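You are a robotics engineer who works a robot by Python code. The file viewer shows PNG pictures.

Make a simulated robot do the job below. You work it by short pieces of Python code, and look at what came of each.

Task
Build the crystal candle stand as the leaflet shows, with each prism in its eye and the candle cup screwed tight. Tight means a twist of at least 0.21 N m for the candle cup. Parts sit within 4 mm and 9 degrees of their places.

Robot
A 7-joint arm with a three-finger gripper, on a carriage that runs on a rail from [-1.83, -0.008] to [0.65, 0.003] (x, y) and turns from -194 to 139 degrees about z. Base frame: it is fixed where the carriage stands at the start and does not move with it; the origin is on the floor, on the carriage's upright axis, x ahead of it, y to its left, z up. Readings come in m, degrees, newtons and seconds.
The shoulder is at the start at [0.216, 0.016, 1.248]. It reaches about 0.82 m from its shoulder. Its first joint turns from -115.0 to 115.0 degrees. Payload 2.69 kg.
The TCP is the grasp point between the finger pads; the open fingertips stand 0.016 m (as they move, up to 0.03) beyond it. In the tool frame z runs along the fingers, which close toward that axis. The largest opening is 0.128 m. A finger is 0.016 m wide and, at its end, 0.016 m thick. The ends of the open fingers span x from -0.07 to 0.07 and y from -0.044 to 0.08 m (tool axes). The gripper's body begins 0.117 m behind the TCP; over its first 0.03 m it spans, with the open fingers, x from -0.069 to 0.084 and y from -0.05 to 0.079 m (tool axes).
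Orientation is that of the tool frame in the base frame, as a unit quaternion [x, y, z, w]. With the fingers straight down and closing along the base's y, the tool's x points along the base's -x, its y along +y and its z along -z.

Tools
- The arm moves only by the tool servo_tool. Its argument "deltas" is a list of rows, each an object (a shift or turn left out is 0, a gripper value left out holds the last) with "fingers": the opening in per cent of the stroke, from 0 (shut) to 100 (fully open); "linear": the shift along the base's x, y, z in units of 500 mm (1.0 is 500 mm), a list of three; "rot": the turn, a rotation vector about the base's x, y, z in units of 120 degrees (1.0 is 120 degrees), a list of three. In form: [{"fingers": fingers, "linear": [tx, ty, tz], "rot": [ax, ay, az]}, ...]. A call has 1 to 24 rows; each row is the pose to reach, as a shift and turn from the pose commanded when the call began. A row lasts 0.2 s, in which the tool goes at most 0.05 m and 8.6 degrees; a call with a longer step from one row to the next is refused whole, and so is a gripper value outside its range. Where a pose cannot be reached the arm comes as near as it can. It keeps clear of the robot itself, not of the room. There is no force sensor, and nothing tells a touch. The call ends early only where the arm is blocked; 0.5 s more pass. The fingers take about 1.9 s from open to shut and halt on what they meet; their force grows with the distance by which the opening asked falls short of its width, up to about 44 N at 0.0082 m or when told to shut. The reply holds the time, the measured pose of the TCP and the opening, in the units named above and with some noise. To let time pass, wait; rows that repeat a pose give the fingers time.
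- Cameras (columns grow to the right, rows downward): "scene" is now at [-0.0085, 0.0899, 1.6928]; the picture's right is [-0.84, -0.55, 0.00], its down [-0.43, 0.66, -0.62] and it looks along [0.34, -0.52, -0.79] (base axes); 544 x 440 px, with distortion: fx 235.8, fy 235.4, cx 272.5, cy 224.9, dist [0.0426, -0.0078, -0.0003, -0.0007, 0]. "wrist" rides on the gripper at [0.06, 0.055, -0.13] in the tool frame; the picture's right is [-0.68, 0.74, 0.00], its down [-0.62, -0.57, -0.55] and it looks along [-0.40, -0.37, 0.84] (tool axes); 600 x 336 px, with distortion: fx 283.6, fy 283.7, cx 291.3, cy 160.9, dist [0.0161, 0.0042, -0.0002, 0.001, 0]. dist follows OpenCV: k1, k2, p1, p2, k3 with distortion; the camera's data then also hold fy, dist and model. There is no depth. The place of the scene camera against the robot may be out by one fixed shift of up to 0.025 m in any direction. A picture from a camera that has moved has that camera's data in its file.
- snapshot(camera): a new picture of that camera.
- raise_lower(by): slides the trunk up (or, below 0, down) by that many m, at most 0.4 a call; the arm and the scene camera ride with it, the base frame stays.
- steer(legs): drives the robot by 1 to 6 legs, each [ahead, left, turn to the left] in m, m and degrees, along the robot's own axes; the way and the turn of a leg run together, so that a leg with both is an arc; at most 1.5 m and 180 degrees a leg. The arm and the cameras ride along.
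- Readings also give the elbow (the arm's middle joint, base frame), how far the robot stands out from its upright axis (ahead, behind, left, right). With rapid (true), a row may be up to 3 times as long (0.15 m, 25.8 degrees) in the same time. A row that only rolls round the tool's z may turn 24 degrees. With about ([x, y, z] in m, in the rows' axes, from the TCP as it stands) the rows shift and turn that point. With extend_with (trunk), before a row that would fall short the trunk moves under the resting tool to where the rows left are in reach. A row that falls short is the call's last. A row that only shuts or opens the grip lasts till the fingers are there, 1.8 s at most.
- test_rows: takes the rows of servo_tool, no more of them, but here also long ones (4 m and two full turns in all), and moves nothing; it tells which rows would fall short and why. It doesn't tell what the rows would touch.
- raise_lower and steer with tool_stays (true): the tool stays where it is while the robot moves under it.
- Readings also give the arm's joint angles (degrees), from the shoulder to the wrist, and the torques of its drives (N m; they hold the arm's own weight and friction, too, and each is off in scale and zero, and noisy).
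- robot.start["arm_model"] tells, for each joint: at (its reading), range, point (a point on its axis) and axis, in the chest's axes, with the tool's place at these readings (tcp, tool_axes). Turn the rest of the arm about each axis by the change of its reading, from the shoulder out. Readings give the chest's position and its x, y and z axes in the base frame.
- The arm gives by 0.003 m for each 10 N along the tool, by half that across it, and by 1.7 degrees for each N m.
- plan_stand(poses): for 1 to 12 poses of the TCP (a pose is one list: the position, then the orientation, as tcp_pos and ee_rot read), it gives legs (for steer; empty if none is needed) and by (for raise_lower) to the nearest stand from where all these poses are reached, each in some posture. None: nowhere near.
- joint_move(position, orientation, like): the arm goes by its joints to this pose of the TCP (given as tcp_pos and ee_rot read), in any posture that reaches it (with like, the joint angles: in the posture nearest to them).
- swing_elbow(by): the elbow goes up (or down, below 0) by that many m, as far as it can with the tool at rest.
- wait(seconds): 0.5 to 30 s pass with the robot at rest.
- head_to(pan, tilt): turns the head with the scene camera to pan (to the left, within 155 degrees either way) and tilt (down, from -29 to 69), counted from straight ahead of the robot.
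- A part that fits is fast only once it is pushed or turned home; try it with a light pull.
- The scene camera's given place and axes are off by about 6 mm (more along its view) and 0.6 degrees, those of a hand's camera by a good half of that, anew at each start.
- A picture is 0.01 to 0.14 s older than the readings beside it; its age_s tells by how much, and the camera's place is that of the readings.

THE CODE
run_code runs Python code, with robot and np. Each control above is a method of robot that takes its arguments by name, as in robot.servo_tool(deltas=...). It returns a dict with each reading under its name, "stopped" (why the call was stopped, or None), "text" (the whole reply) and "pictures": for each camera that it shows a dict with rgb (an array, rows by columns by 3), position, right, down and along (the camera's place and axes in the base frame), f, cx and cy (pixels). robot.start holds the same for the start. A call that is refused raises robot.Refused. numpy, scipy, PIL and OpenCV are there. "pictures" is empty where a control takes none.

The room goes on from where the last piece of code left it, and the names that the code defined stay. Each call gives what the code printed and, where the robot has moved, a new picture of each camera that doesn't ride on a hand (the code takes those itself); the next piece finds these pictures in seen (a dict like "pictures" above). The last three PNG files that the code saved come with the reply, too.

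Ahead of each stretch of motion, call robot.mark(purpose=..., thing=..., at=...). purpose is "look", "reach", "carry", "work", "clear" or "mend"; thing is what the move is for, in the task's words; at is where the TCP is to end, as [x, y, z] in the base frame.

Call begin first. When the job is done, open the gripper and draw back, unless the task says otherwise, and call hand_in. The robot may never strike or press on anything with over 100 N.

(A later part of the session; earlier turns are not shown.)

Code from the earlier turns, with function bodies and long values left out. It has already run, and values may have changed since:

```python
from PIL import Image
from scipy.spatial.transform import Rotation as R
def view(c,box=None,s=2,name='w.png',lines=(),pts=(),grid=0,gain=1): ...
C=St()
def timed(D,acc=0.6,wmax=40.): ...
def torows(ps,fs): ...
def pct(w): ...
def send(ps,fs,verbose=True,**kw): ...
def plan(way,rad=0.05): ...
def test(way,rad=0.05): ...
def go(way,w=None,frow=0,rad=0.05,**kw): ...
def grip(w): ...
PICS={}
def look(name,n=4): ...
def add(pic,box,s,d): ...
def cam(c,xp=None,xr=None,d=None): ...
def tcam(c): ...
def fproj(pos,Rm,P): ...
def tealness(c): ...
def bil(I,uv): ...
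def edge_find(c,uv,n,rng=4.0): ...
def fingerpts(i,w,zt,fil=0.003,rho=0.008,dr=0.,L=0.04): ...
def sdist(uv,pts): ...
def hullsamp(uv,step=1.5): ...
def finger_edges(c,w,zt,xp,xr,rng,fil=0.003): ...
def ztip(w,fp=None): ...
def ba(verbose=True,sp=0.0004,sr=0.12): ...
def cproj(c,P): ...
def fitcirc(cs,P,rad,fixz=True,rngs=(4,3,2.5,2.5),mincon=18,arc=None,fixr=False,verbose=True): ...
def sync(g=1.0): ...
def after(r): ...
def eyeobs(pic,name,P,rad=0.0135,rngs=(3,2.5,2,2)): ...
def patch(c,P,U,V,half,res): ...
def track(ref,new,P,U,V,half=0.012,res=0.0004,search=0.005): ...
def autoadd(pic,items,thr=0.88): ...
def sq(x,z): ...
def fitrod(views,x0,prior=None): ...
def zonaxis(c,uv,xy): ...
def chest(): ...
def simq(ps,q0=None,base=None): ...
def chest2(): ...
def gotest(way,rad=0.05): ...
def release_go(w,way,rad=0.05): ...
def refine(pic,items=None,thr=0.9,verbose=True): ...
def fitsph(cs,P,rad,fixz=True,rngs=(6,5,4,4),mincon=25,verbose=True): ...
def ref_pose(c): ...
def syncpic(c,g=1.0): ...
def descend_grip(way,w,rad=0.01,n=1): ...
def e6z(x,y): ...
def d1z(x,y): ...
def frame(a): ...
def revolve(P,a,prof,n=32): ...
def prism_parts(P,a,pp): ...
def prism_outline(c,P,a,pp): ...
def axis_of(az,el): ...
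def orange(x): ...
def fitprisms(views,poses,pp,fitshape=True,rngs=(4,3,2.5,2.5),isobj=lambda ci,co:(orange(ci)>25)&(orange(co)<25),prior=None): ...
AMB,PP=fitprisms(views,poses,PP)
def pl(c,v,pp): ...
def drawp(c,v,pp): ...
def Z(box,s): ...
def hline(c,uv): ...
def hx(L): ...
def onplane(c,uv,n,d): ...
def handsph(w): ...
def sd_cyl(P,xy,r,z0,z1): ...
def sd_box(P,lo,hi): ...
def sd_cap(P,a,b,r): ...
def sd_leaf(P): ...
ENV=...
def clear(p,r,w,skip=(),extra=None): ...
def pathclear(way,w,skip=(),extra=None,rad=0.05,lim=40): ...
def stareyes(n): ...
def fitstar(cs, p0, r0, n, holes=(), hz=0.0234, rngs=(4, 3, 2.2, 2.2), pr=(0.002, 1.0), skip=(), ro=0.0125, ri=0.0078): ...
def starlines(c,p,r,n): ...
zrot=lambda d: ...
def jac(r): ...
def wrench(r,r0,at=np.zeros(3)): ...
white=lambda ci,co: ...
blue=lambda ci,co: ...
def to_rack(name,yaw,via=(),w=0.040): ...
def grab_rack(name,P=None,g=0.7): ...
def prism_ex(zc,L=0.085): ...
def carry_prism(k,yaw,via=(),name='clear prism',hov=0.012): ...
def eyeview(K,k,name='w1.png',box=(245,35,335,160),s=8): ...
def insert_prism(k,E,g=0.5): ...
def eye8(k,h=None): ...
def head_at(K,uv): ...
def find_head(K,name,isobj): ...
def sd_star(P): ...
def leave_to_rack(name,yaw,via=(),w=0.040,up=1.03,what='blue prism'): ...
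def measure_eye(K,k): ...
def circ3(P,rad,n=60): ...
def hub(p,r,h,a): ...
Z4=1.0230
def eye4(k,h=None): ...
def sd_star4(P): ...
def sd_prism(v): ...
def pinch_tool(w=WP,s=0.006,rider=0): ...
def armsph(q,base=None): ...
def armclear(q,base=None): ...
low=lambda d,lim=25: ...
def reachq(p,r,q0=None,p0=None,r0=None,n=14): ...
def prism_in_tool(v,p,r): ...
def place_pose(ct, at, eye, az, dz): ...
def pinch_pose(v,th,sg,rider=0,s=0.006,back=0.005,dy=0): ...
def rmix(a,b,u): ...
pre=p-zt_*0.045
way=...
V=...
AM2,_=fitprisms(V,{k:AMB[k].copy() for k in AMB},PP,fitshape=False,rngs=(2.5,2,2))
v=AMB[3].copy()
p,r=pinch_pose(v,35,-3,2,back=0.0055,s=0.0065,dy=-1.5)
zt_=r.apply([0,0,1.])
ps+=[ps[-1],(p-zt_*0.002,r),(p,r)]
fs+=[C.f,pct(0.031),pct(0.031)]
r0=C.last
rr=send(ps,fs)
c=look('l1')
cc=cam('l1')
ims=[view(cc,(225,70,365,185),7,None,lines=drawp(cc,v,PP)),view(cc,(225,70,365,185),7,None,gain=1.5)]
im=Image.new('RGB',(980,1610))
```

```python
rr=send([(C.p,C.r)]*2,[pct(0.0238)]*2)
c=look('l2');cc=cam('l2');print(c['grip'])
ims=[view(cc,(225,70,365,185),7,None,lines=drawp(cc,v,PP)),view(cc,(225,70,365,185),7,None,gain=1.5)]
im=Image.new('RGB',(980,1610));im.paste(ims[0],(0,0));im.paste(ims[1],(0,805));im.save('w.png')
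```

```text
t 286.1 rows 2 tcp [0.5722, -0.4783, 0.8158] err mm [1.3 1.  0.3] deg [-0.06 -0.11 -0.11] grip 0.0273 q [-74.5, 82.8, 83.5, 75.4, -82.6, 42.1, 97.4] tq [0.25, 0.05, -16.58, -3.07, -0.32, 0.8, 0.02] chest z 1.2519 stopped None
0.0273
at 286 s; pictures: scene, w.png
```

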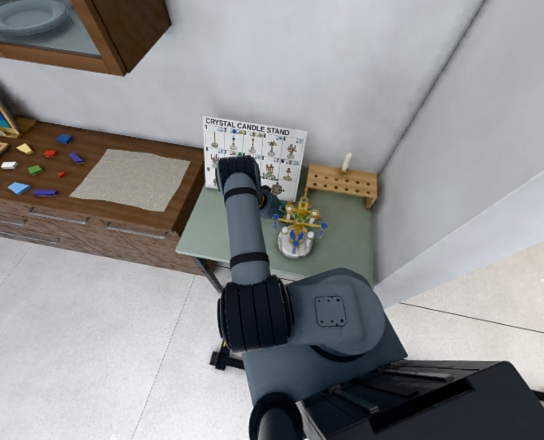

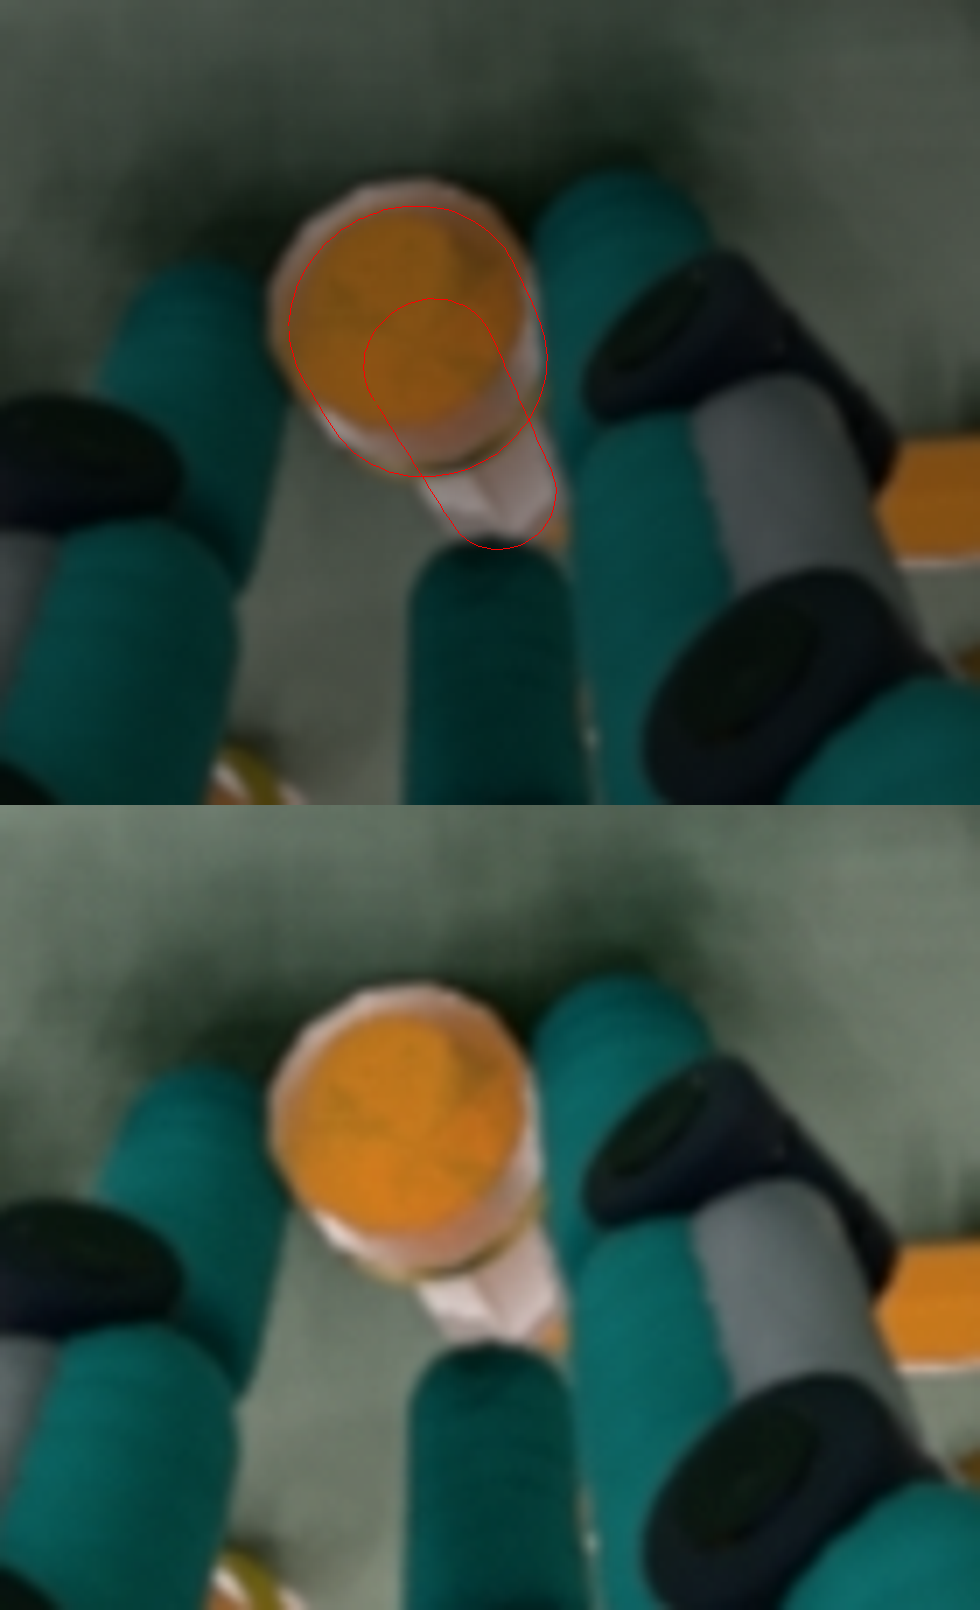

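```python
ct,at=prism_in_tool(v,c['tcp'],c['rot']);print(ct,at)
ENV.pop('A3')
def prsph(ct,at): return np.array([[*(ct+at*u),0.007] for u in np.linspace(0,0.046,8)]+[[*(ct-at*0.007),0.012]])
e=eye4(2);pp_,rp_=place_pose(ct,at,e,228,0.026)
robot.mark(purpose='carry',thing='amber prism',at=list(pp_))
way=[(C.p+[0.002,0.0015,0.015],C.r,0.06,0.008),(C.p+[0.018,0.008,0.045],C.r,0.12)]
print(pathclear(way,0.0273,extra=prsph(ct,at),skip=('table',)))
go(way)
c=look('l3');tc=tcam(c);print(c['grip'])
vt=np.r_[ct,np.arctan2(at[1],at[0]),np.arcsin(at[2])]
ims=[view(tc,(225,70,365,185),7,None,lines=drawp(tc,vt,PP)),view(tc,(225,70,365,185),7,None,gain=1.5)]
im=Image.new('RGB',(980,1610));im.paste(ims[0],(0,0));im.paste(ims[1],(0,805));im.save('w.png')
```

```text
[0.0045 0.0027 0.0272] [-0.6684 -0.354   0.6541]
{'A4': -5.5, 'star8': 12.3, 'marble': 12.5, 'dish': 19.4, 'A2': 20.8, 'cup': 29.3}
t 287.4 rows 4 tcp [0.5895, -0.4694, 0.8608] err mm [0.6 1.9 0.3] deg [-0.06 -0.11 -0.11] grip 0.0273 q [-76.5, 82.1, 75.5, 81.3, -78.6, 44.0, 94.3] tq [0.66, -0.2, -16.87, -3.72, -0.34, 0.93, 0.0] chest z 1.2519 stopped None
0.0273
at 287 s; pictures: scene, w.png
```

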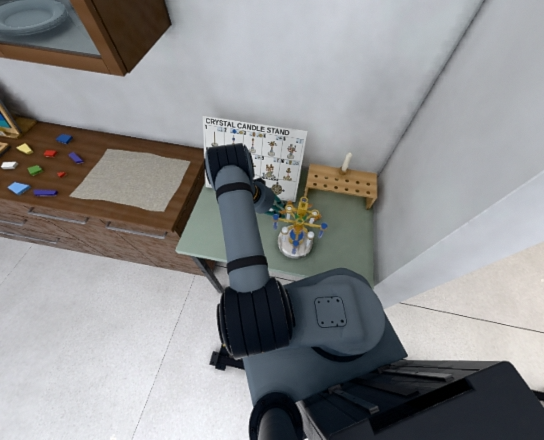

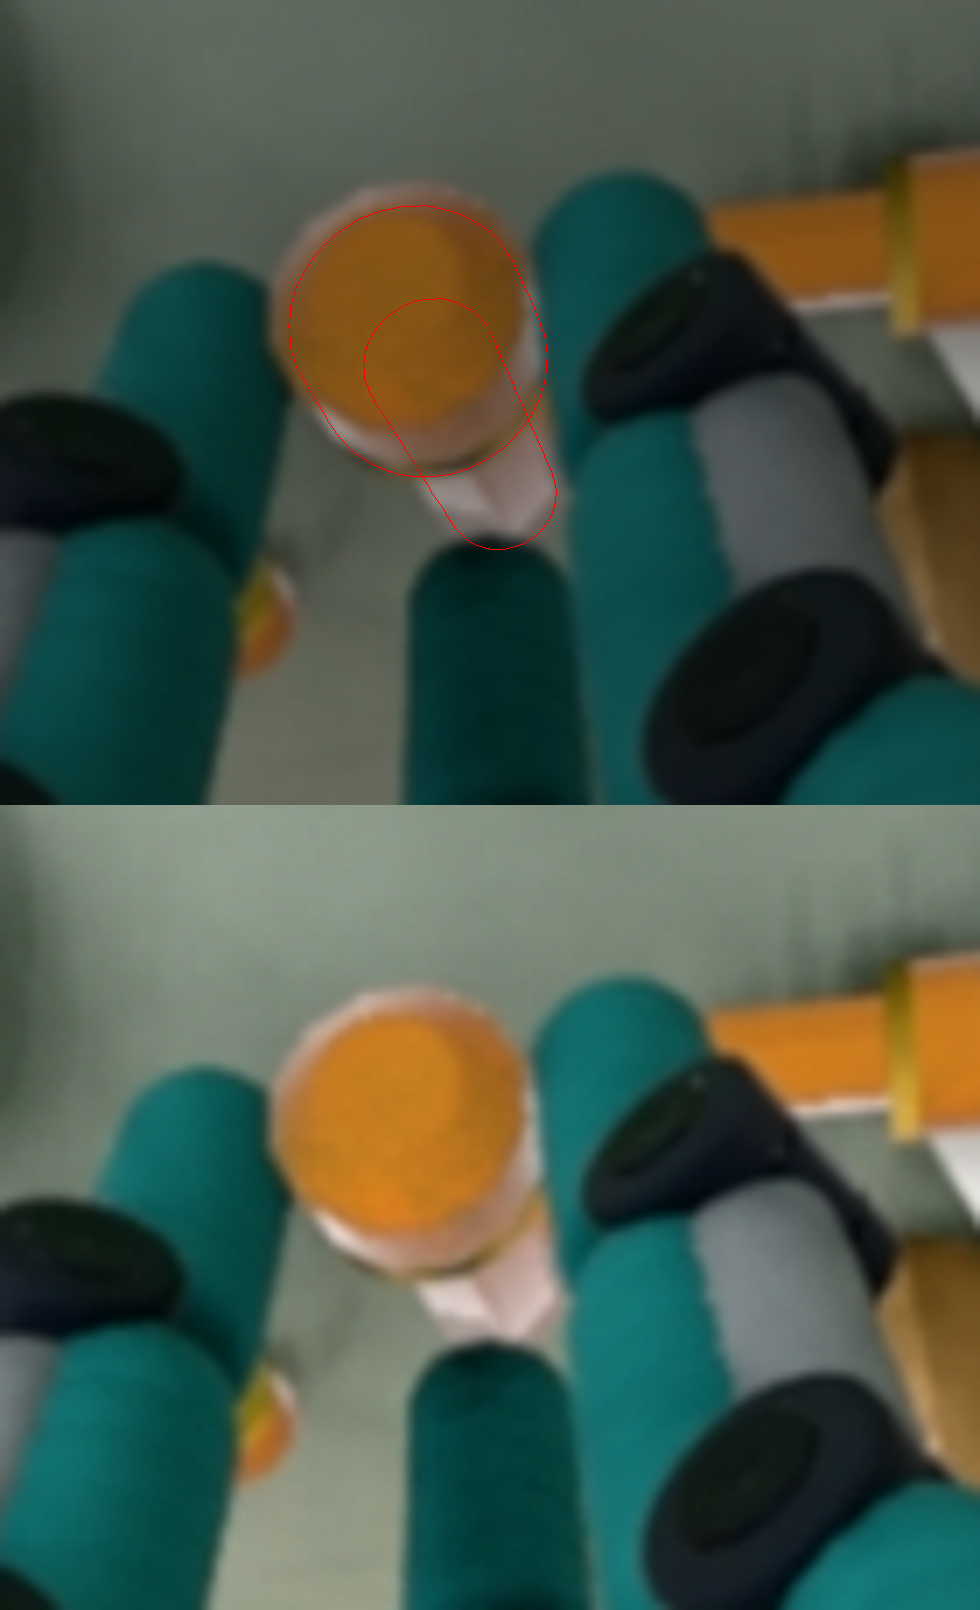

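```python
def prism_fit_tool(pic,ct,at):
    return ct,at
for az in (215,225,235):
  for dz in (0.03,0.025,0.02,0.015,0.01,0.005):
    pp_,rp_=place_pose(ct,at,eye4(2),az,dz)
    print(az,dz,low(clear(pp_,rp_,0.0273),15),low(clear(pp_,rp_,0.036),15))
pp_,rp_=place_pose(ct,at,eye4(2),225,0.063)
way=[(np.array([0.635,-0.475,0.98]),C.r,0.2,0.05),(np.array([0.58,-0.50,1.11]),rmix(C.r,rp_,0.3),0.25,0.06),(pp_+[0.0,-0.04,0.02],rmix(C.r,rp_,0.92),0.2,0.03),(pp_,rp_,0.1)]
print(pp_,pathclear(way,0.0273,extra=prsph(ct,at)))
ps=plan(way);o=simq(ps);print(len(ps));[print(q,k,low(armclear(q),60)) for q,k in o[::2]];test(way)
```

```text
215 0.03 {'star4': 8.5} {'star4': 7.8}
215 0.025 {'star4': 5.1} {'star4': 4.6}
215 0.02 {'star4': 2.0} {'star4': 2.0}
215 0.015 {'star4': -0.5} {'star4': 1.9}
215 0.01 {'star4': -0.3, 'ring2': 13.7} {'star4': 3.8, 'ring2': 14.5}
215 0.005 {'star4': 3.6, 'ring2': 12.2} {'star4': 4.5, 'ring2': 9.9}
225 0.03 {'star4': 8.5} {'star4': 7.8, 'rod': 12.8}
225 0.025 {'star4': 5.1} {'star4': 4.3, 'rod': 12.8}
225 0.02 {'star4': 2.0} {'star4': 1.7, 'rod': 12.8}
225 0.015 {'star4': -0.5} {'star4': 1.4, 'rod': 12.8}
225 0.01 {'star4': -0.3, 'ring2': 12.7} {'star4': 1.4, 'ring2': 12.6, 'rod': 12.8}
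225 0.005 {'star4': 3.6, 'ring2': 8.9} {'star4': 1.4, 'ring2': 9.6, 'rod': 12.8}
235 0.03 {'star4': 7.7, 'rod': 12.7} {'star4': 6.0, 'rod': 9.1}
235 0.025 {'star4': 4.7, 'rod': 12.7} {'star4': 2.1, 'rod': 9.1}
235 0.02 {'star4': 2.0, 'rod': 12.7} {'star4': -0.4, 'rod': 9.1}
235 0.015 {'star4': -0.5, 'rod': 12.7} {'star4': -0.9, 'rod': 9.1}
235 0.01 {'star4': -0.3, 'ring2': 11.4, 'rod': 12.7} {'star4': -0.9, 'rod': 9.1, 'ring2': 12.6}
235 0.005 {'star4': 3.3, 'ring2': 8.4, 'rod': 12.7} {'star4': -0.9, 'ring2': 7.6, 'rod': 9.1}
[ 0.4479 -0.3931  1.0998] {'star4': 8.5, 'ring2': 19.2, 'star8': 19.3, 'rod': 24.7, 'marble': 31.6, 'A4': 37.4, 'green': 38.0}
16
[-76.  81.  74.  82. -77.  45.  93.] True {}
[-74.  75.  63.  87. -70.  50.  83.] True {}
[-64.  71.  46.  93. -53.  52.  59.] True {}
[-48.  67.  33.  93. -30.  62.  23.] True {}
[-34.  65.  30.  92. -20.  76.  -5.] True {}
[-21.  63.  33.  91. -17.  91. -26.] True {}
[ -7.  58.  39.  88. -21. 107. -43.] True {}
[ -2.  59.  43.  92. -22. 110. -51.] True {}
16 every row is in reach
at 287 s; pictures: scene
```

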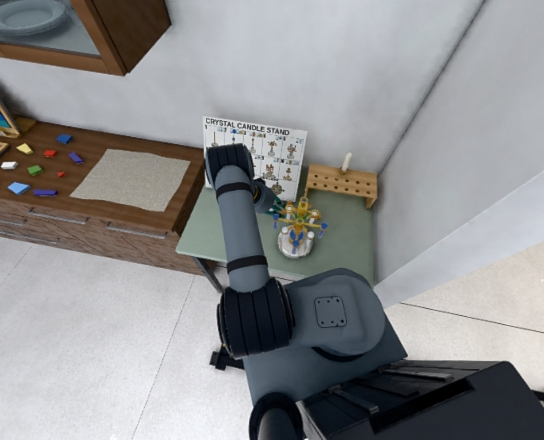

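```python
AZ=221
pp_,rp_=place_pose(ct,at,eye4(2),AZ,0.063)
way=[(np.array([0.635,-0.475,0.98]),C.r,0.2,0.05),(np.array([0.58,-0.50,1.11]),rmix(C.r,rp_,0.3),0.25,0.06),(pp_+[0.0,-0.04,0.02],rmix(C.r,rp_,0.92),0.2,0.03),(pp_,rp_,0.1)]
print(pathclear(way,0.0273,extra=prsph(ct,at)))
go(way)
c=look('l4');tc=tcam(c);cc=cam(c);print(c['grip'])
L4=lambda cc:starlines(cc,np.r_[C.s4,Z4],R.from_euler('z',C.h4,degrees=True),4)[:-1]
view(cc,None,2,'w0.png',lines=L4(cc))
view(tc,(215,60,375,190),6,'w.png',lines=drawp(tc,vt,PP)+L4(cc),gain=1.2)
```

```text
{'star4': 8.5, 'ring2': 19.2, 'star8': 19.3, 'rod': 26.0, 'marble': 31.6, 'A4': 37.4, 'green': 38.0}
t 290.9 rows 16 tcp [0.4459, -0.3912, 1.1005] err mm [-0.9  0.7  0.7] deg [-0.26  0.01 -0.22] grip 0.0273 q [-3.7, 64.1, 43.8, 95.2, -20.2, 107.4, -50.2] tq [-0.86, -0.33, -14.05, -3.17, 0.23, 1.6, 0.02] chest z 1.2543 stopped None
0.0273
at 291 s; pictures: scene, w0.png, w.png
```

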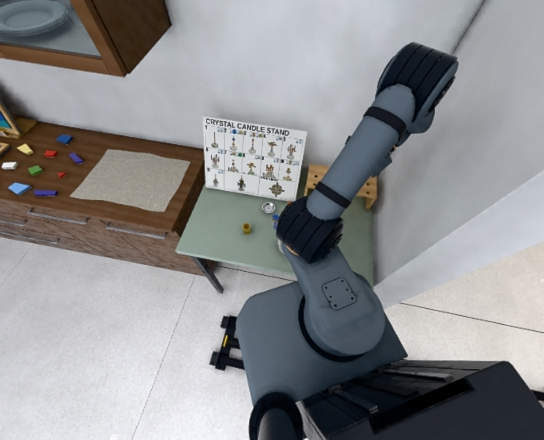

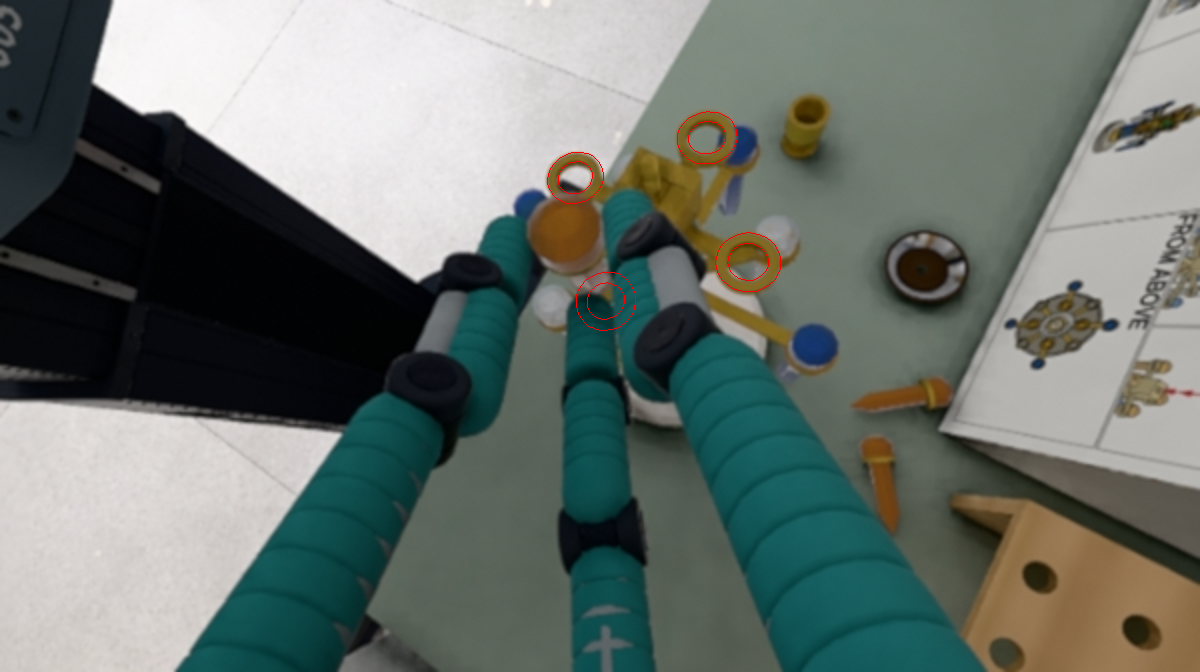

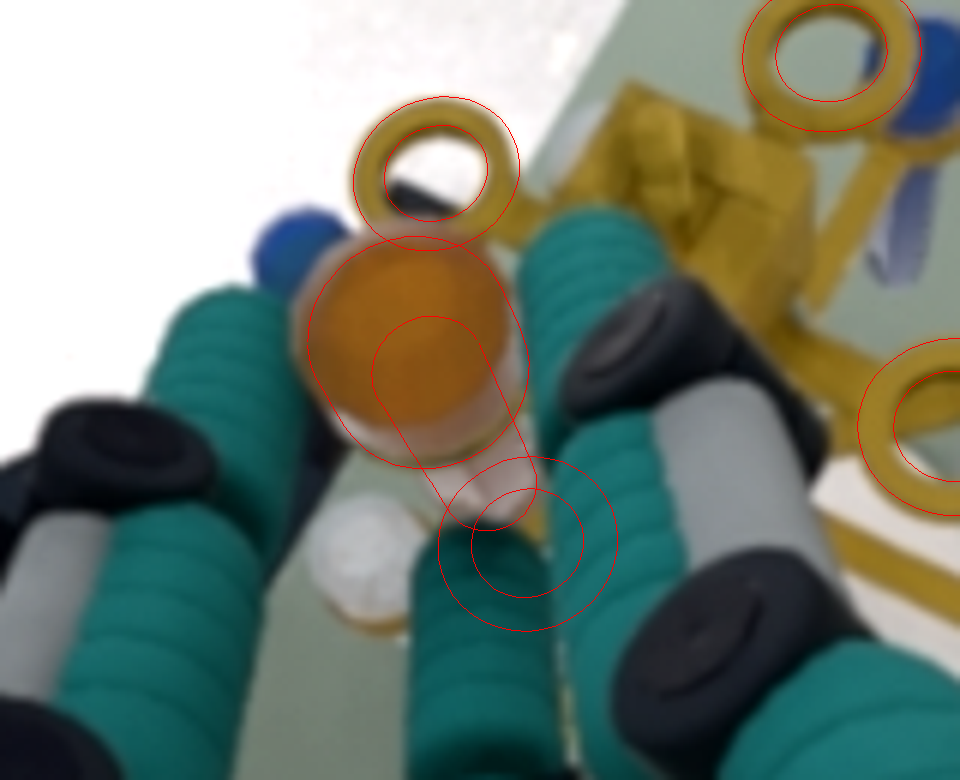

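```python
cc=cam('l4')
pS,rS=fitstar([cc],np.r_[C.s4,Z4],R.from_euler('z',C.h4,degrees=True),4,pr=(0.0005,0.4),skip=(2,))
print(stareyes(4))
eW=pS+rS.apply(stareyes(4)[2]);print(eW,eye4(2))
c=PICS['l4'];tipw=c['tcp']+c['rot'].apply(ct+at*0.0515);print(tipw,c['tcp']+c['rot'].apply(ct+at*0.025),(tipw-eW)*1e3)
view(tcam(c),(250,90,330,160),12,'w.png',lines=drawp(tcam(c),vt,PP),gain=1.2)
```

```text
star [ 0.506  -0.3774  1.0226] shift [-0.89  0.   -0.37] rot [-0.18  0.04 -0.  ] dia [25.9 14.5] rms 0.38 162
[[ 0.0418  0.      0.    ]
 [ 0.      0.0418  0.    ]
 [-0.0418  0.      0.    ]
 [-0.     -0.0418  0.    ]]
[ 0.4642 -0.3764  1.0227] [ 0.4651 -0.3764  1.023 ]
[ 0.4643 -0.376   1.0351] [ 0.4643 -0.3759  1.0616] [ 0.0633  0.3323 12.4619]
at 291 s; pictures: w.png
```

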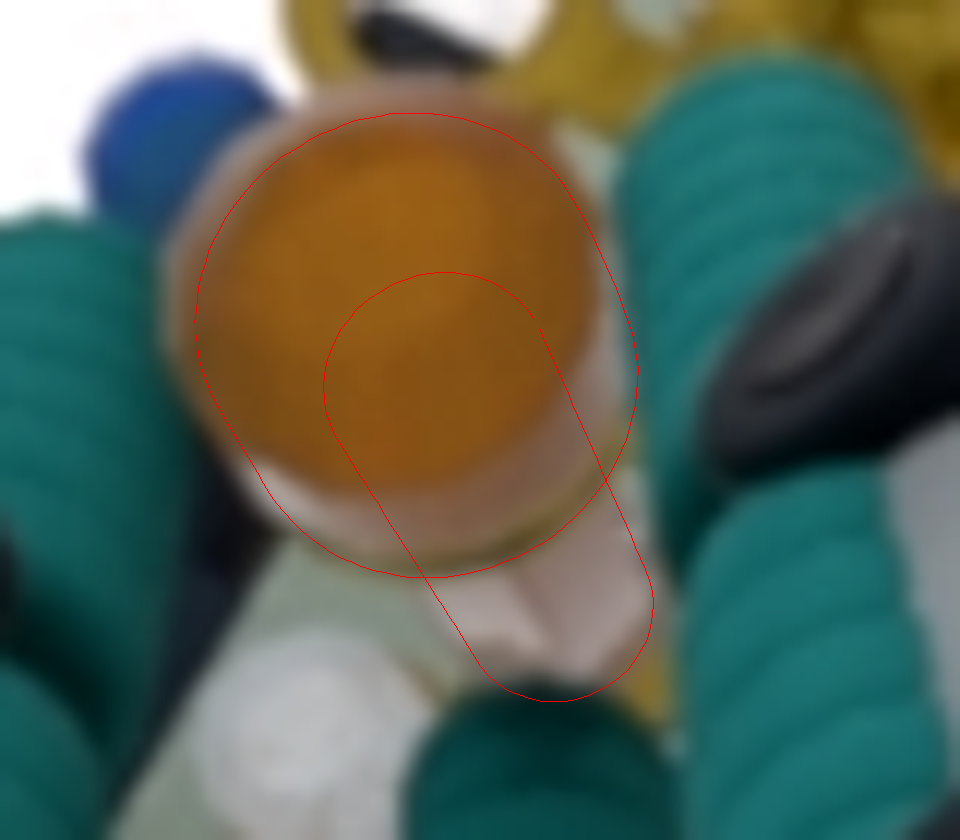

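```python
r0=C.last
rr=go([(C.p+[0.0002,-0.0003,-0.0415],C.r,0.04)])
c=look('l5');tc=tcam(c);cc=cam(c);print(c['grip'],wrench(rr,r0))
pS,rS=fitstar([cc],np.r_[C.s4,Z4],R.from_euler('z',C.h4,degrees=True),4,pr=(0.0005,0.4),skip=(2,))
print((c['tcp']+c['rot'].apply(ct+at*0.021)-pS-rS.apply(stareyes(4)[2]))*1e3)
view(tc,(215,20,405,190),5,'w.png',lines=drawp(tc,vt,PP)+L4(cc),gain=1.2)
```

```text
t 292.5 rows 6 tcp [0.446, -0.3923, 1.0581] err mm [-1.  -0.1 -0.2] deg [-0.17  0.07 -0.17] grip 0.0273 q [-6.0, 66.5, 50.1, 93.4, -17.7, 101.6, -48.5] tq [-0.58, 0.21, -14.55, -2.47, 0.28, 1.46, -0.01] chest z 1.251 stopped None
0.0273 [0.1464 0.1188 0.4397 0.0264 0.0257 0.0238]
star [ 0.5051 -0.3785  1.0219] shift [-1.84 -1.12 -1.1 ] rot [-0.18 -1.23  0.11] dia [25.9 14.5] rms 0.49 188
[1.0685 0.6433 2.2228]
at 293 s; pictures: scene, w.png
```

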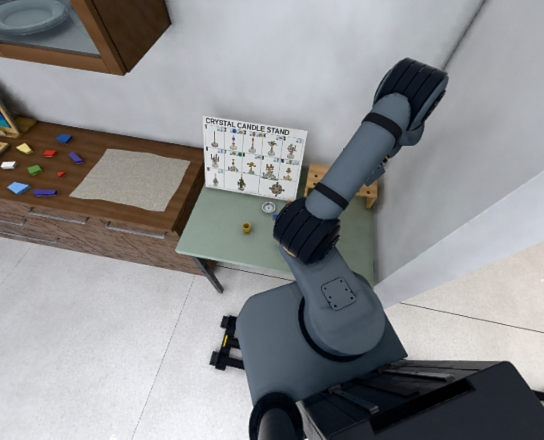

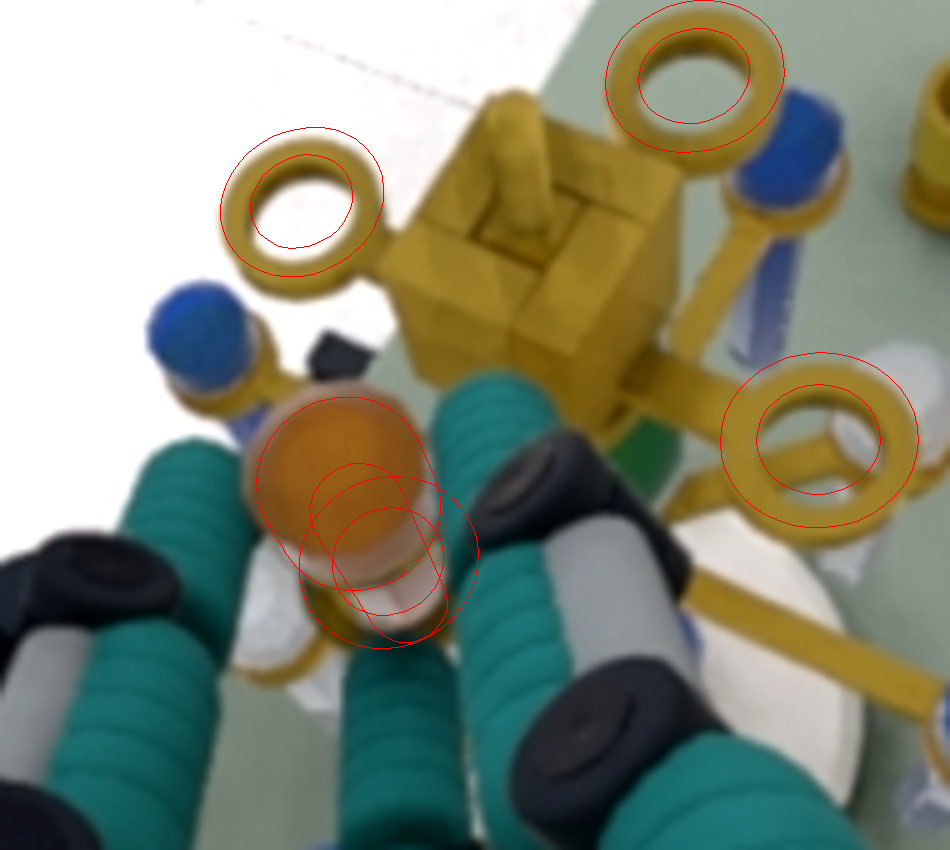

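```python
zt_=C.r.apply([0,0,1.]);pb=C.p-zt_*0.045+[0,0,0.01]
robot.mark(purpose='clear',thing='amber prism',at=list(pb))
up=plan([(pb,C.r,0.12)])
send([(C.p,C.r)]*2+up,[pct(0.037)]*(2+len(up)))
c=look('l6');cc=cam(c)
vh=np.r_[eye4(2),0,-np.pi/2]
view(cc,None,2,'w0.png')
view(cc,(215,20,405,190),5,'w.png',lines=drawp(cc,vh,PP)+L4(cc),gain=1.2)
```

```text
t 294.5 rows 6 tcp [0.4213, -0.4122, 1.0978] err mm [0.  2.3 0.1] deg [-0.11  0.27  0.02] grip 0.0375 q [1.7, 58.9, 46.7, 88.4, -23.4, 112.8, -52.1] tq [0.3, 0.01, -14.06, -3.26, 0.29, 1.57, -0.04] chest z 1.251 stopped None
at 295 s; pictures: scene, w0.png, w.png
```

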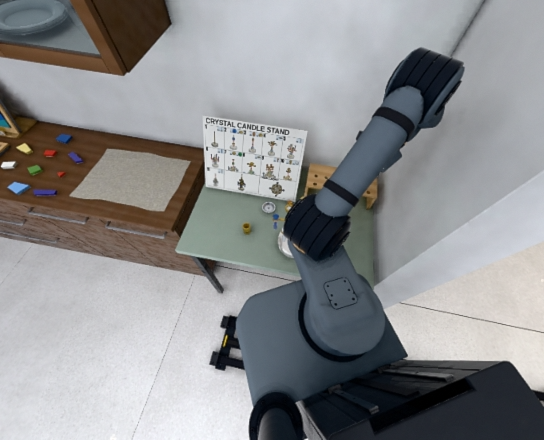

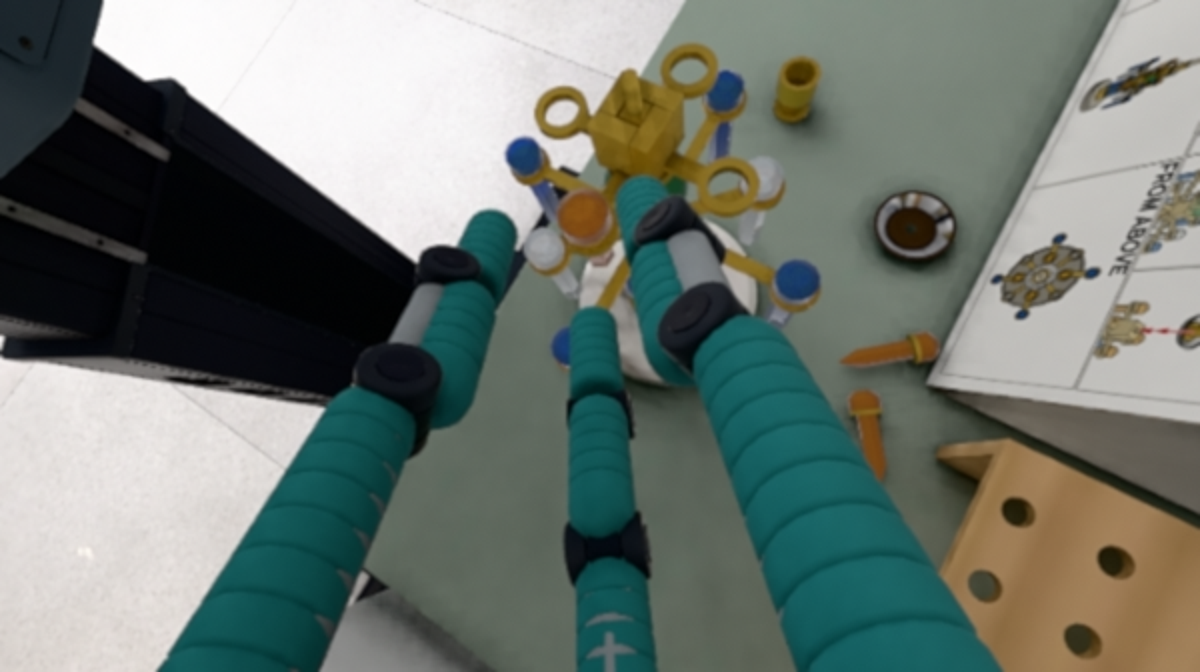

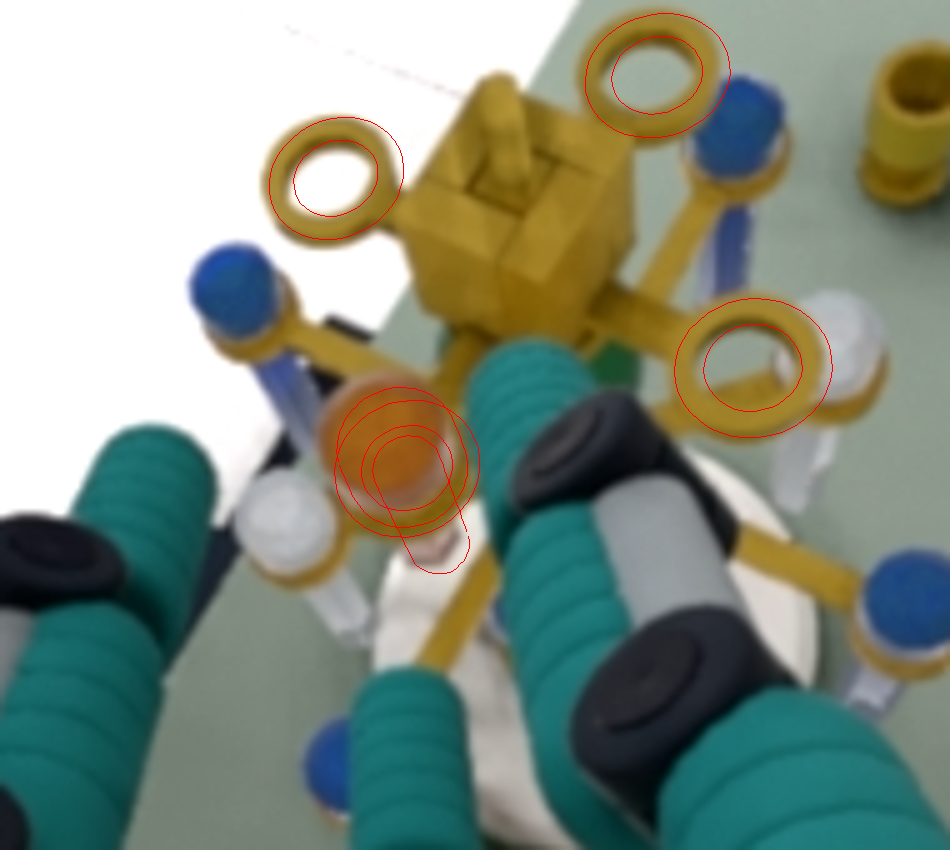

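```python
def addhung(k):
    e=eye4(k);ENV['H%d'%k]=lambda P,e=e: np.minimum(sd_cyl(P,e,0.012,Z4,Z4+0.018),sd_cyl(P,e,0.007,Z4-0.052,Z4))
addhung(2)
c6=cam('l6');pS,rS=fitstar([c6],np.r_[C.s4,Z4],R.from_euler('z',C.h4,degrees=True),4,pr=(0.0005,0.4),skip=(2,))
v=AMB[1].copy();v[2]=0.7905;v[4]=np.radians(-6)
for th,sg,dy in ((30,0,0),(30,-4,0),(30,-4,-4),(33,-4,-4),(35,-4,-5),(30,-8,0),(33,-6,-5),(27,-3,-3)):
    p,r=pinch_pose(v,th,sg,0,dy=dy,back=0.006,s=0.0065);zt_=r.apply([0,0,1.])
    pre=p-zt_*0.04
    way=[(np.array([0.37,-0.50,1.06]),rmix(C.r,r,0.55),0.25,0.06),(pre+[-0.02,-0.012,0.07],rmix(C.r,r,0.97),0.25,0.04),(pre,r,0.15,0.01),(p-zt_*0.004,r,0.05)]
    ps=plan(way);o=simq(ps)
    print(th,sg,dy,len(ps),p.round(4),o[-1],pathclear(way,0.042,lim=25),low(clear(p,r,0.0273),15),low(armclear(o[-1][0]),60))
```

```text
star [ 0.5064 -0.3762  1.0221] shift [-0.55  1.18 -0.91] rot [-0.01 -0.01  0.36] dia [26.3 14.1] rms 0.39 181
30 0 0 16 [ 0.4256 -0.5193  0.8159] (array([  6.,  41.,  87.,  58.,  -8.,  75., -96.]), True) {'rack': 2.0, 'table': 3.1, 'A1': 5.5, 'wall': 13.2} {'A1': -1.0, 'table': 2.2, 'rack': 5.2} {'candle': 47}
30 -4 0 16 [ 0.4243 -0.5182  0.8158] (array([   5.,   44.,   86.,   60.,   -5.,   73., -101.]), True) {'table': 1.4, 'A1': 5.6, 'rack': 6.4, 'wall': 9.8} {'A1': -1.0, 'table': 0.9, 'rack': 9.6} {'candle': 58}
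30 -4 -4 16 [ 0.4243 -0.518   0.8158] (array([  4.,  47.,  86.,  62.,  -3.,  71., -99.]), True) {'table': 1.4, 'A1': 5.7, 'wall': 7.2, 'rack': 7.8} {'A1': -0.9, 'table': 0.9, 'rack': 11.1} {}
33 -4 -4 16 [ 0.4234 -0.519   0.8157] (array([   8.,   42.,   88.,   57.,   -4.,   77., -101.]), True) {'table': 1.0, 'wall': 1.6, 'rack': 3.3, 'A1': 5.6} {'A1': -0.9, 'table': 0.8, 'rack': 6.0} {'candle': 58}
35 -4 -5 16 [ 0.4227 -0.5195  0.8155] (array([  11.,   39.,   90.,   55.,   -5.,   80., -101.]), True) {'wall': -3.4, 'rack': 0.7, 'table': 0.7, 'A1': 5.6} {'A1': -0.9, 'table': 0.7, 'rack': 3.1} {'candle': 55}
30 -8 0 16 [ 0.423  -0.5171  0.8156] (array([   5.,   47.,   85.,   63.,   -1.,   71., -107.]), True) {'table': -0.3, 'wall': 5.3, 'A1': 5.7, 'rack': 10.7} {'A1': -0.9, 'table': -0.3, 'rack': 13.9} {}
33 -6 -5 16 [ 0.4228 -0.5183  0.8156] (array([   7.,   44.,   88.,   59.,   -2.,   75., -103.]), True) {'wall': -1.8, 'table': 0.1, 'A1': 5.7, 'rack': 6.1} {'A1': -0.8, 'table': 0.2, 'rack': 8.8} {}
27 -3 -3 16 [ 0.4255 -0.5174  0.8159] (array([  0.,  50.,  83.,  65.,  -3.,  67., -97.]), True) {'table': 2.2, 'A1': 5.6, 'rack': 10.6, 'wall': 13.6} {'A1': -0.9, 'table': 1.4, 'rack': 14.0} {}
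at 295 s; pictures: none, as the robot has not moved
```

```python
p,r=pinch_pose(v,29,-4,0,dy=-4,back=0.006,s=0.0062);zt_=r.apply([0,0,1.]);pre=p-zt_*0.03+[0,0.003,0.01]
way=[(np.array([0.415,-0.50,1.07]),rmix(C.r,r,0.7),0.25,0.05),(pre+[-0.004,0.002,0.08],r,0.25,0.04),(pre,r,0.15,0.01)]
ps=plan(way);o=simq(ps);print(pathclear(way,0.042));[print(q,k,low(armclear(q),70)) for q,k in o[::2]];test(way)
print(pathclear(way+[(p-zt_*0.012,r),(p-zt_*0.004,r)],0.042,rad=0.004))
```

```text
{'rack': 15.4, 'wall': 16.4, 'A1': 25.0, 'table': 34.5}
[  2.  58.  47.  88. -23. 113. -54.] True {'wall': 33}
[  3.  54.  48.  84. -23. 111. -63.] True {'wall': 45}
[  4.  50.  49.  80. -22. 109. -74.] True {'wall': 59}
[  4.  48.  51.  77. -19. 103. -84.] True {}
[  2.  50.  58.  76. -13.  90. -93.] True {}
[   1.   51.   68.   73.   -7.   78. -100.] True {}
[   3.   49.   78.   67.   -5.   73. -100.] True {}
14 every row is in reach
{'table': 1.8, 'A1': 5.7, 'rack': 9.5, 'wall': 16.4, 'A2': 26.7}
at 295 s; pictures: scene
```

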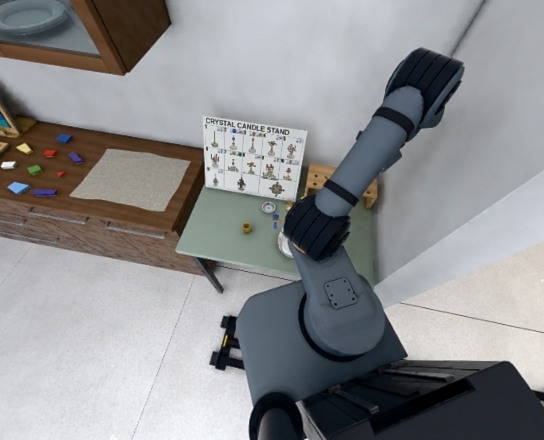

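```python
robot.mark(purpose='reach',thing='amber prism',at=list(p))
go(way,w=0.042,frow=2)
c=look('m0');cc=cam('m0')
view(cc,None,2,'w0.png',lines=sum([drawp(cc,AMB[k],PP) for k in (1,2,4)],[]))
```

```text
t 297.7 rows 14 tcp [0.4137, -0.523, 0.8514] err mm [ 0.7  0.9 -0.9] deg [ 0.1   0.1  -0.21] grip 0.0423 q [3.2, 48.5, 80.0, 65.5, -4.2, 72.3, -99.5] tq [-0.57, 0.37, -17.13, -2.86, 0.3, 1.03, 0.01] chest z 1.253 stopped None
at 298 s; pictures: scene, w0.png
```

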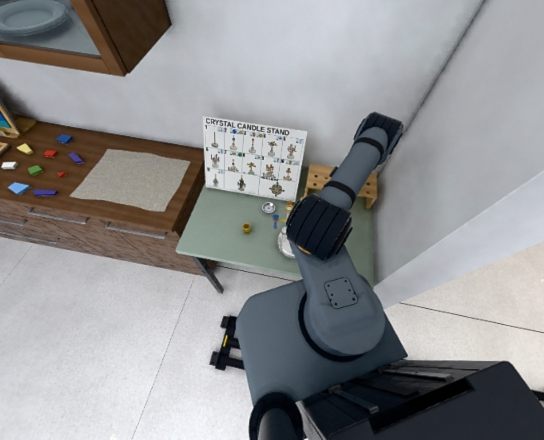

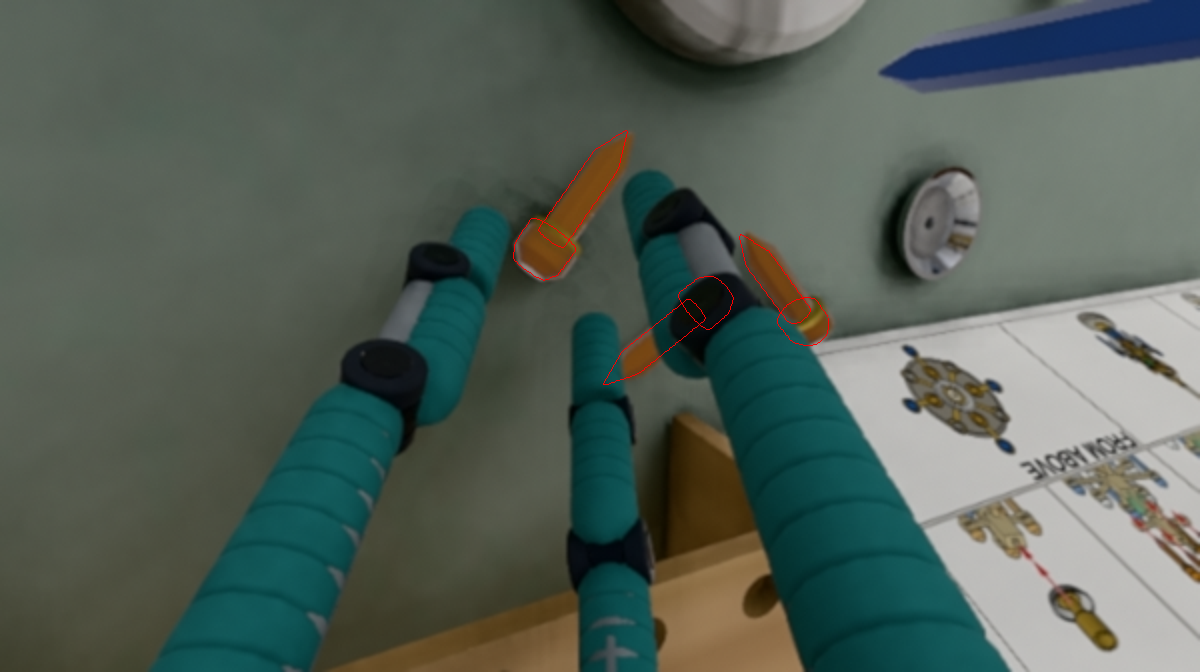

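```python
cc=cam('m0')
anyobj=lambda ci,co:(orange(ci)>5)&(orange(co)<12)&(np.abs(co[:,0]-co[:,1])<25)
A_,PP2=fitprisms({1:[cc,cam('l0'),cam('k0'),cam('k6')]},{1:AMB[1].copy()},PP,fitshape=True,rngs=(3,2,2),prior=lambda x:[(x[2]-0.7908)/0.0001])
print(A_[1][:3],np.degrees(A_[1][3:]))
ims=[view(cc,(240,55,330,150),8,None,lines=drawp(cc,A_[1],PP2)),view(cc,(240,55,330,150),8,None,gain=1.5)]
im=Image.new('RGB',(1440,760));im.paste(ims[0],(0,0));im.paste(ims[1],(720,0));im.save('w.png')
view(cc,(150,180,480,336),4,'w0.png',lines=[cproj(cc,np.array([[0.3,-0.598,0.875],[0.504,-0.598,0.875],[0.504,-0.65,0.875]])),cproj(cc,np.array([[0.504,-0.598,0.875],[0.504,-0.598,0.78]]))])
```

```text
rms 0.48 260 shape mm [51.1 13.8  6.2 11.2 10.   9.6 16.1  6.5]
[ 0.4315 -0.5126  0.7901] [47.4396 -5.402 ]
at 298 s; pictures: w.png, w0.png
```

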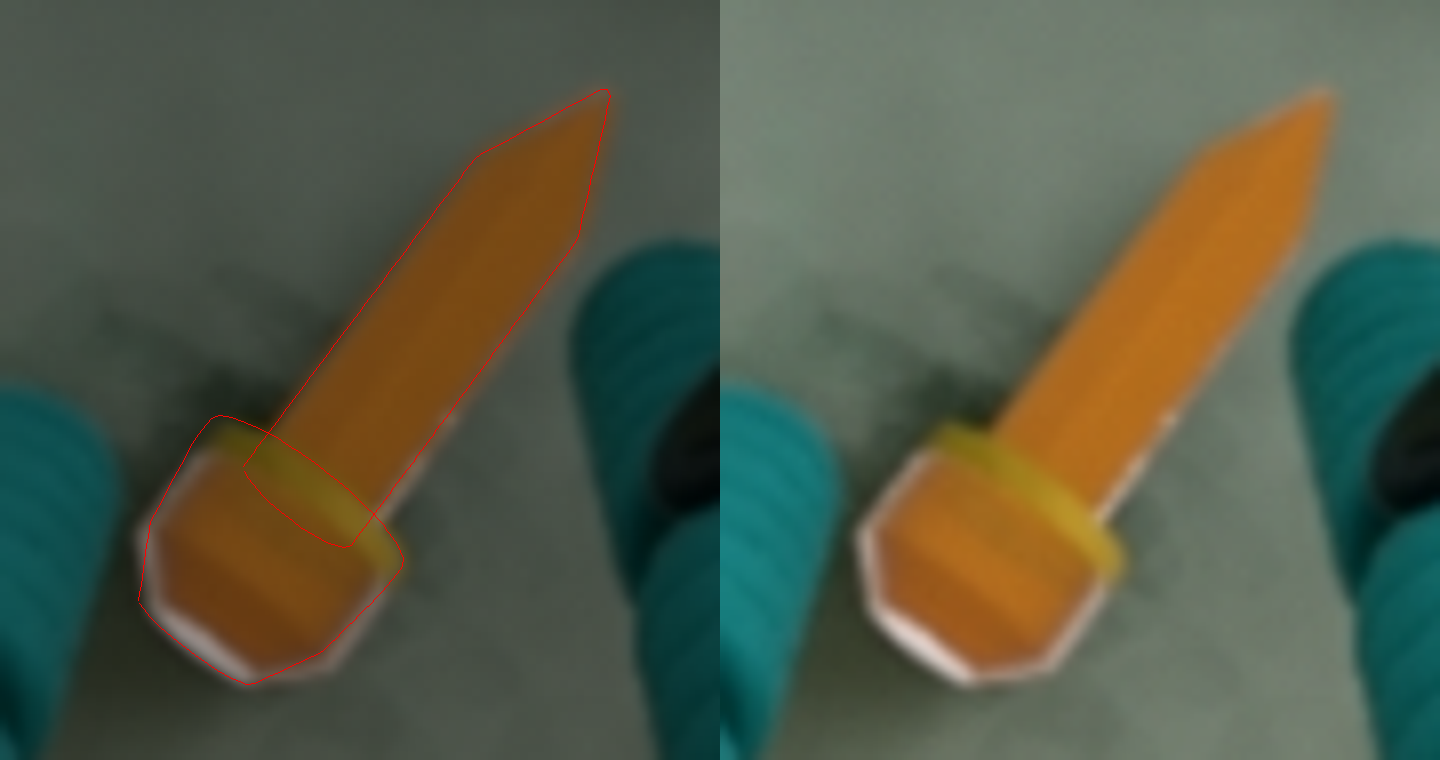

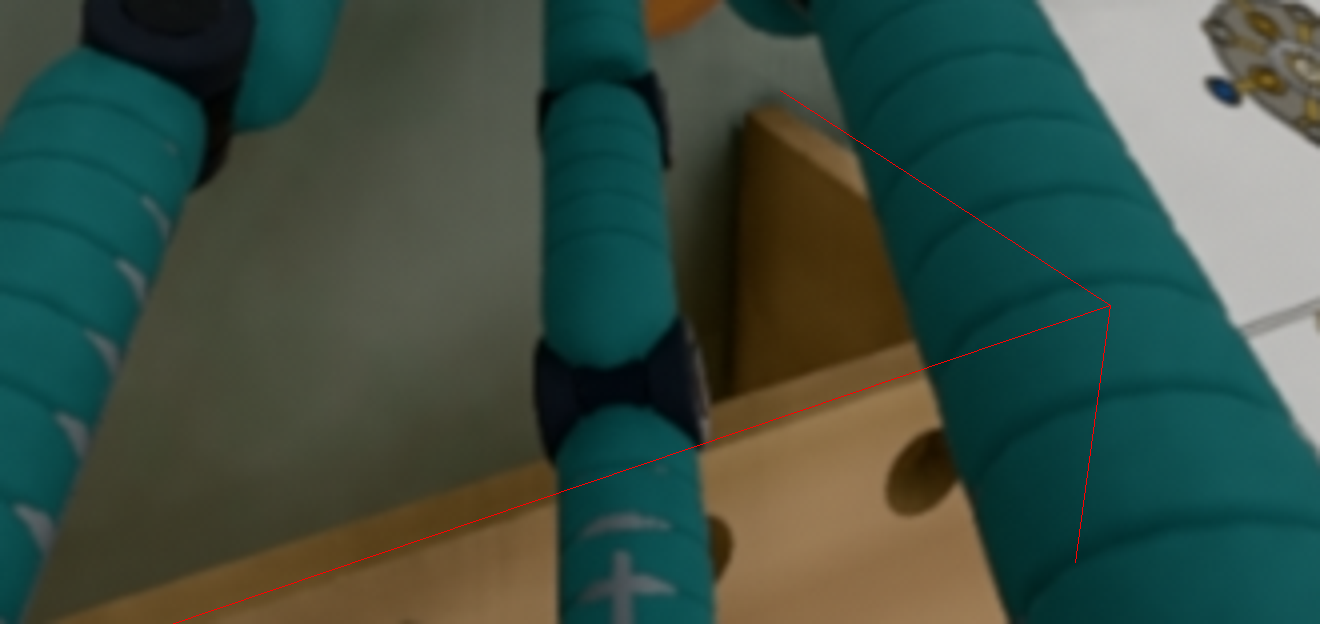

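```python
PP=np.array([0.0513,0.014,0.0062,0.011,0.0115,0.0103,0.017,0.0068])
def pinch_in(p,r):
    zt_=r.apply([0,0,1.])
    ps=plan([(p-zt_*0.014,r,0.09),(p-zt_*0.004,r,0.04)],0.003);fs=[C.f]*len(ps)
    ps+=[ps[-1],(p-zt_*0.002,r),(p,r),(p,r),(p,r),(p,r)];fs+=[C.f,pct(0.031),pct(0.031),pct(0.031),pct(0.0238),pct(0.0238)]
    return send(ps,fs)
v=A_[1].copy();v[2]=0.7904
p,r=pinch_pose(v,30,-3,0,dy=-2,back=0.006,s=0.0062);print(low(clear(p,r,0.0273)))
sync(0.4)
pinch_in(p,r)
c=look('m1');cc=cam(c);print(c['grip'])
ims=[view(cc,(240,55,350,170),7,None,lines=drawp(cc,v,PP)),view(cc,(240,55,350,170),7,None,gain=1.5)]
im=Image.new('RGB',(1540,805));im.paste(ims[0],(0,0));im.paste(ims[1],(770,0));im.save('w.png')
```

```text
{'A1': -1.2, 'table': 1.3, 'rack': 10.5}
t 300.2 rows 10 tcp [0.4242, -0.5181, 0.815] err mm [-0.8 -0.5 -0.9] deg [-0.03 -0.03  0.06] grip 0.0262 q [4.8, 45.1, 86.3, 61.3, -3.2, 70.9, -98.3] tq [-0.29, -0.18, -15.88, -2.99, 0.33, 1.02, 0.04] chest z 1.2529 stopped None
0.0262
at 300 s; pictures: scene, w.png
```

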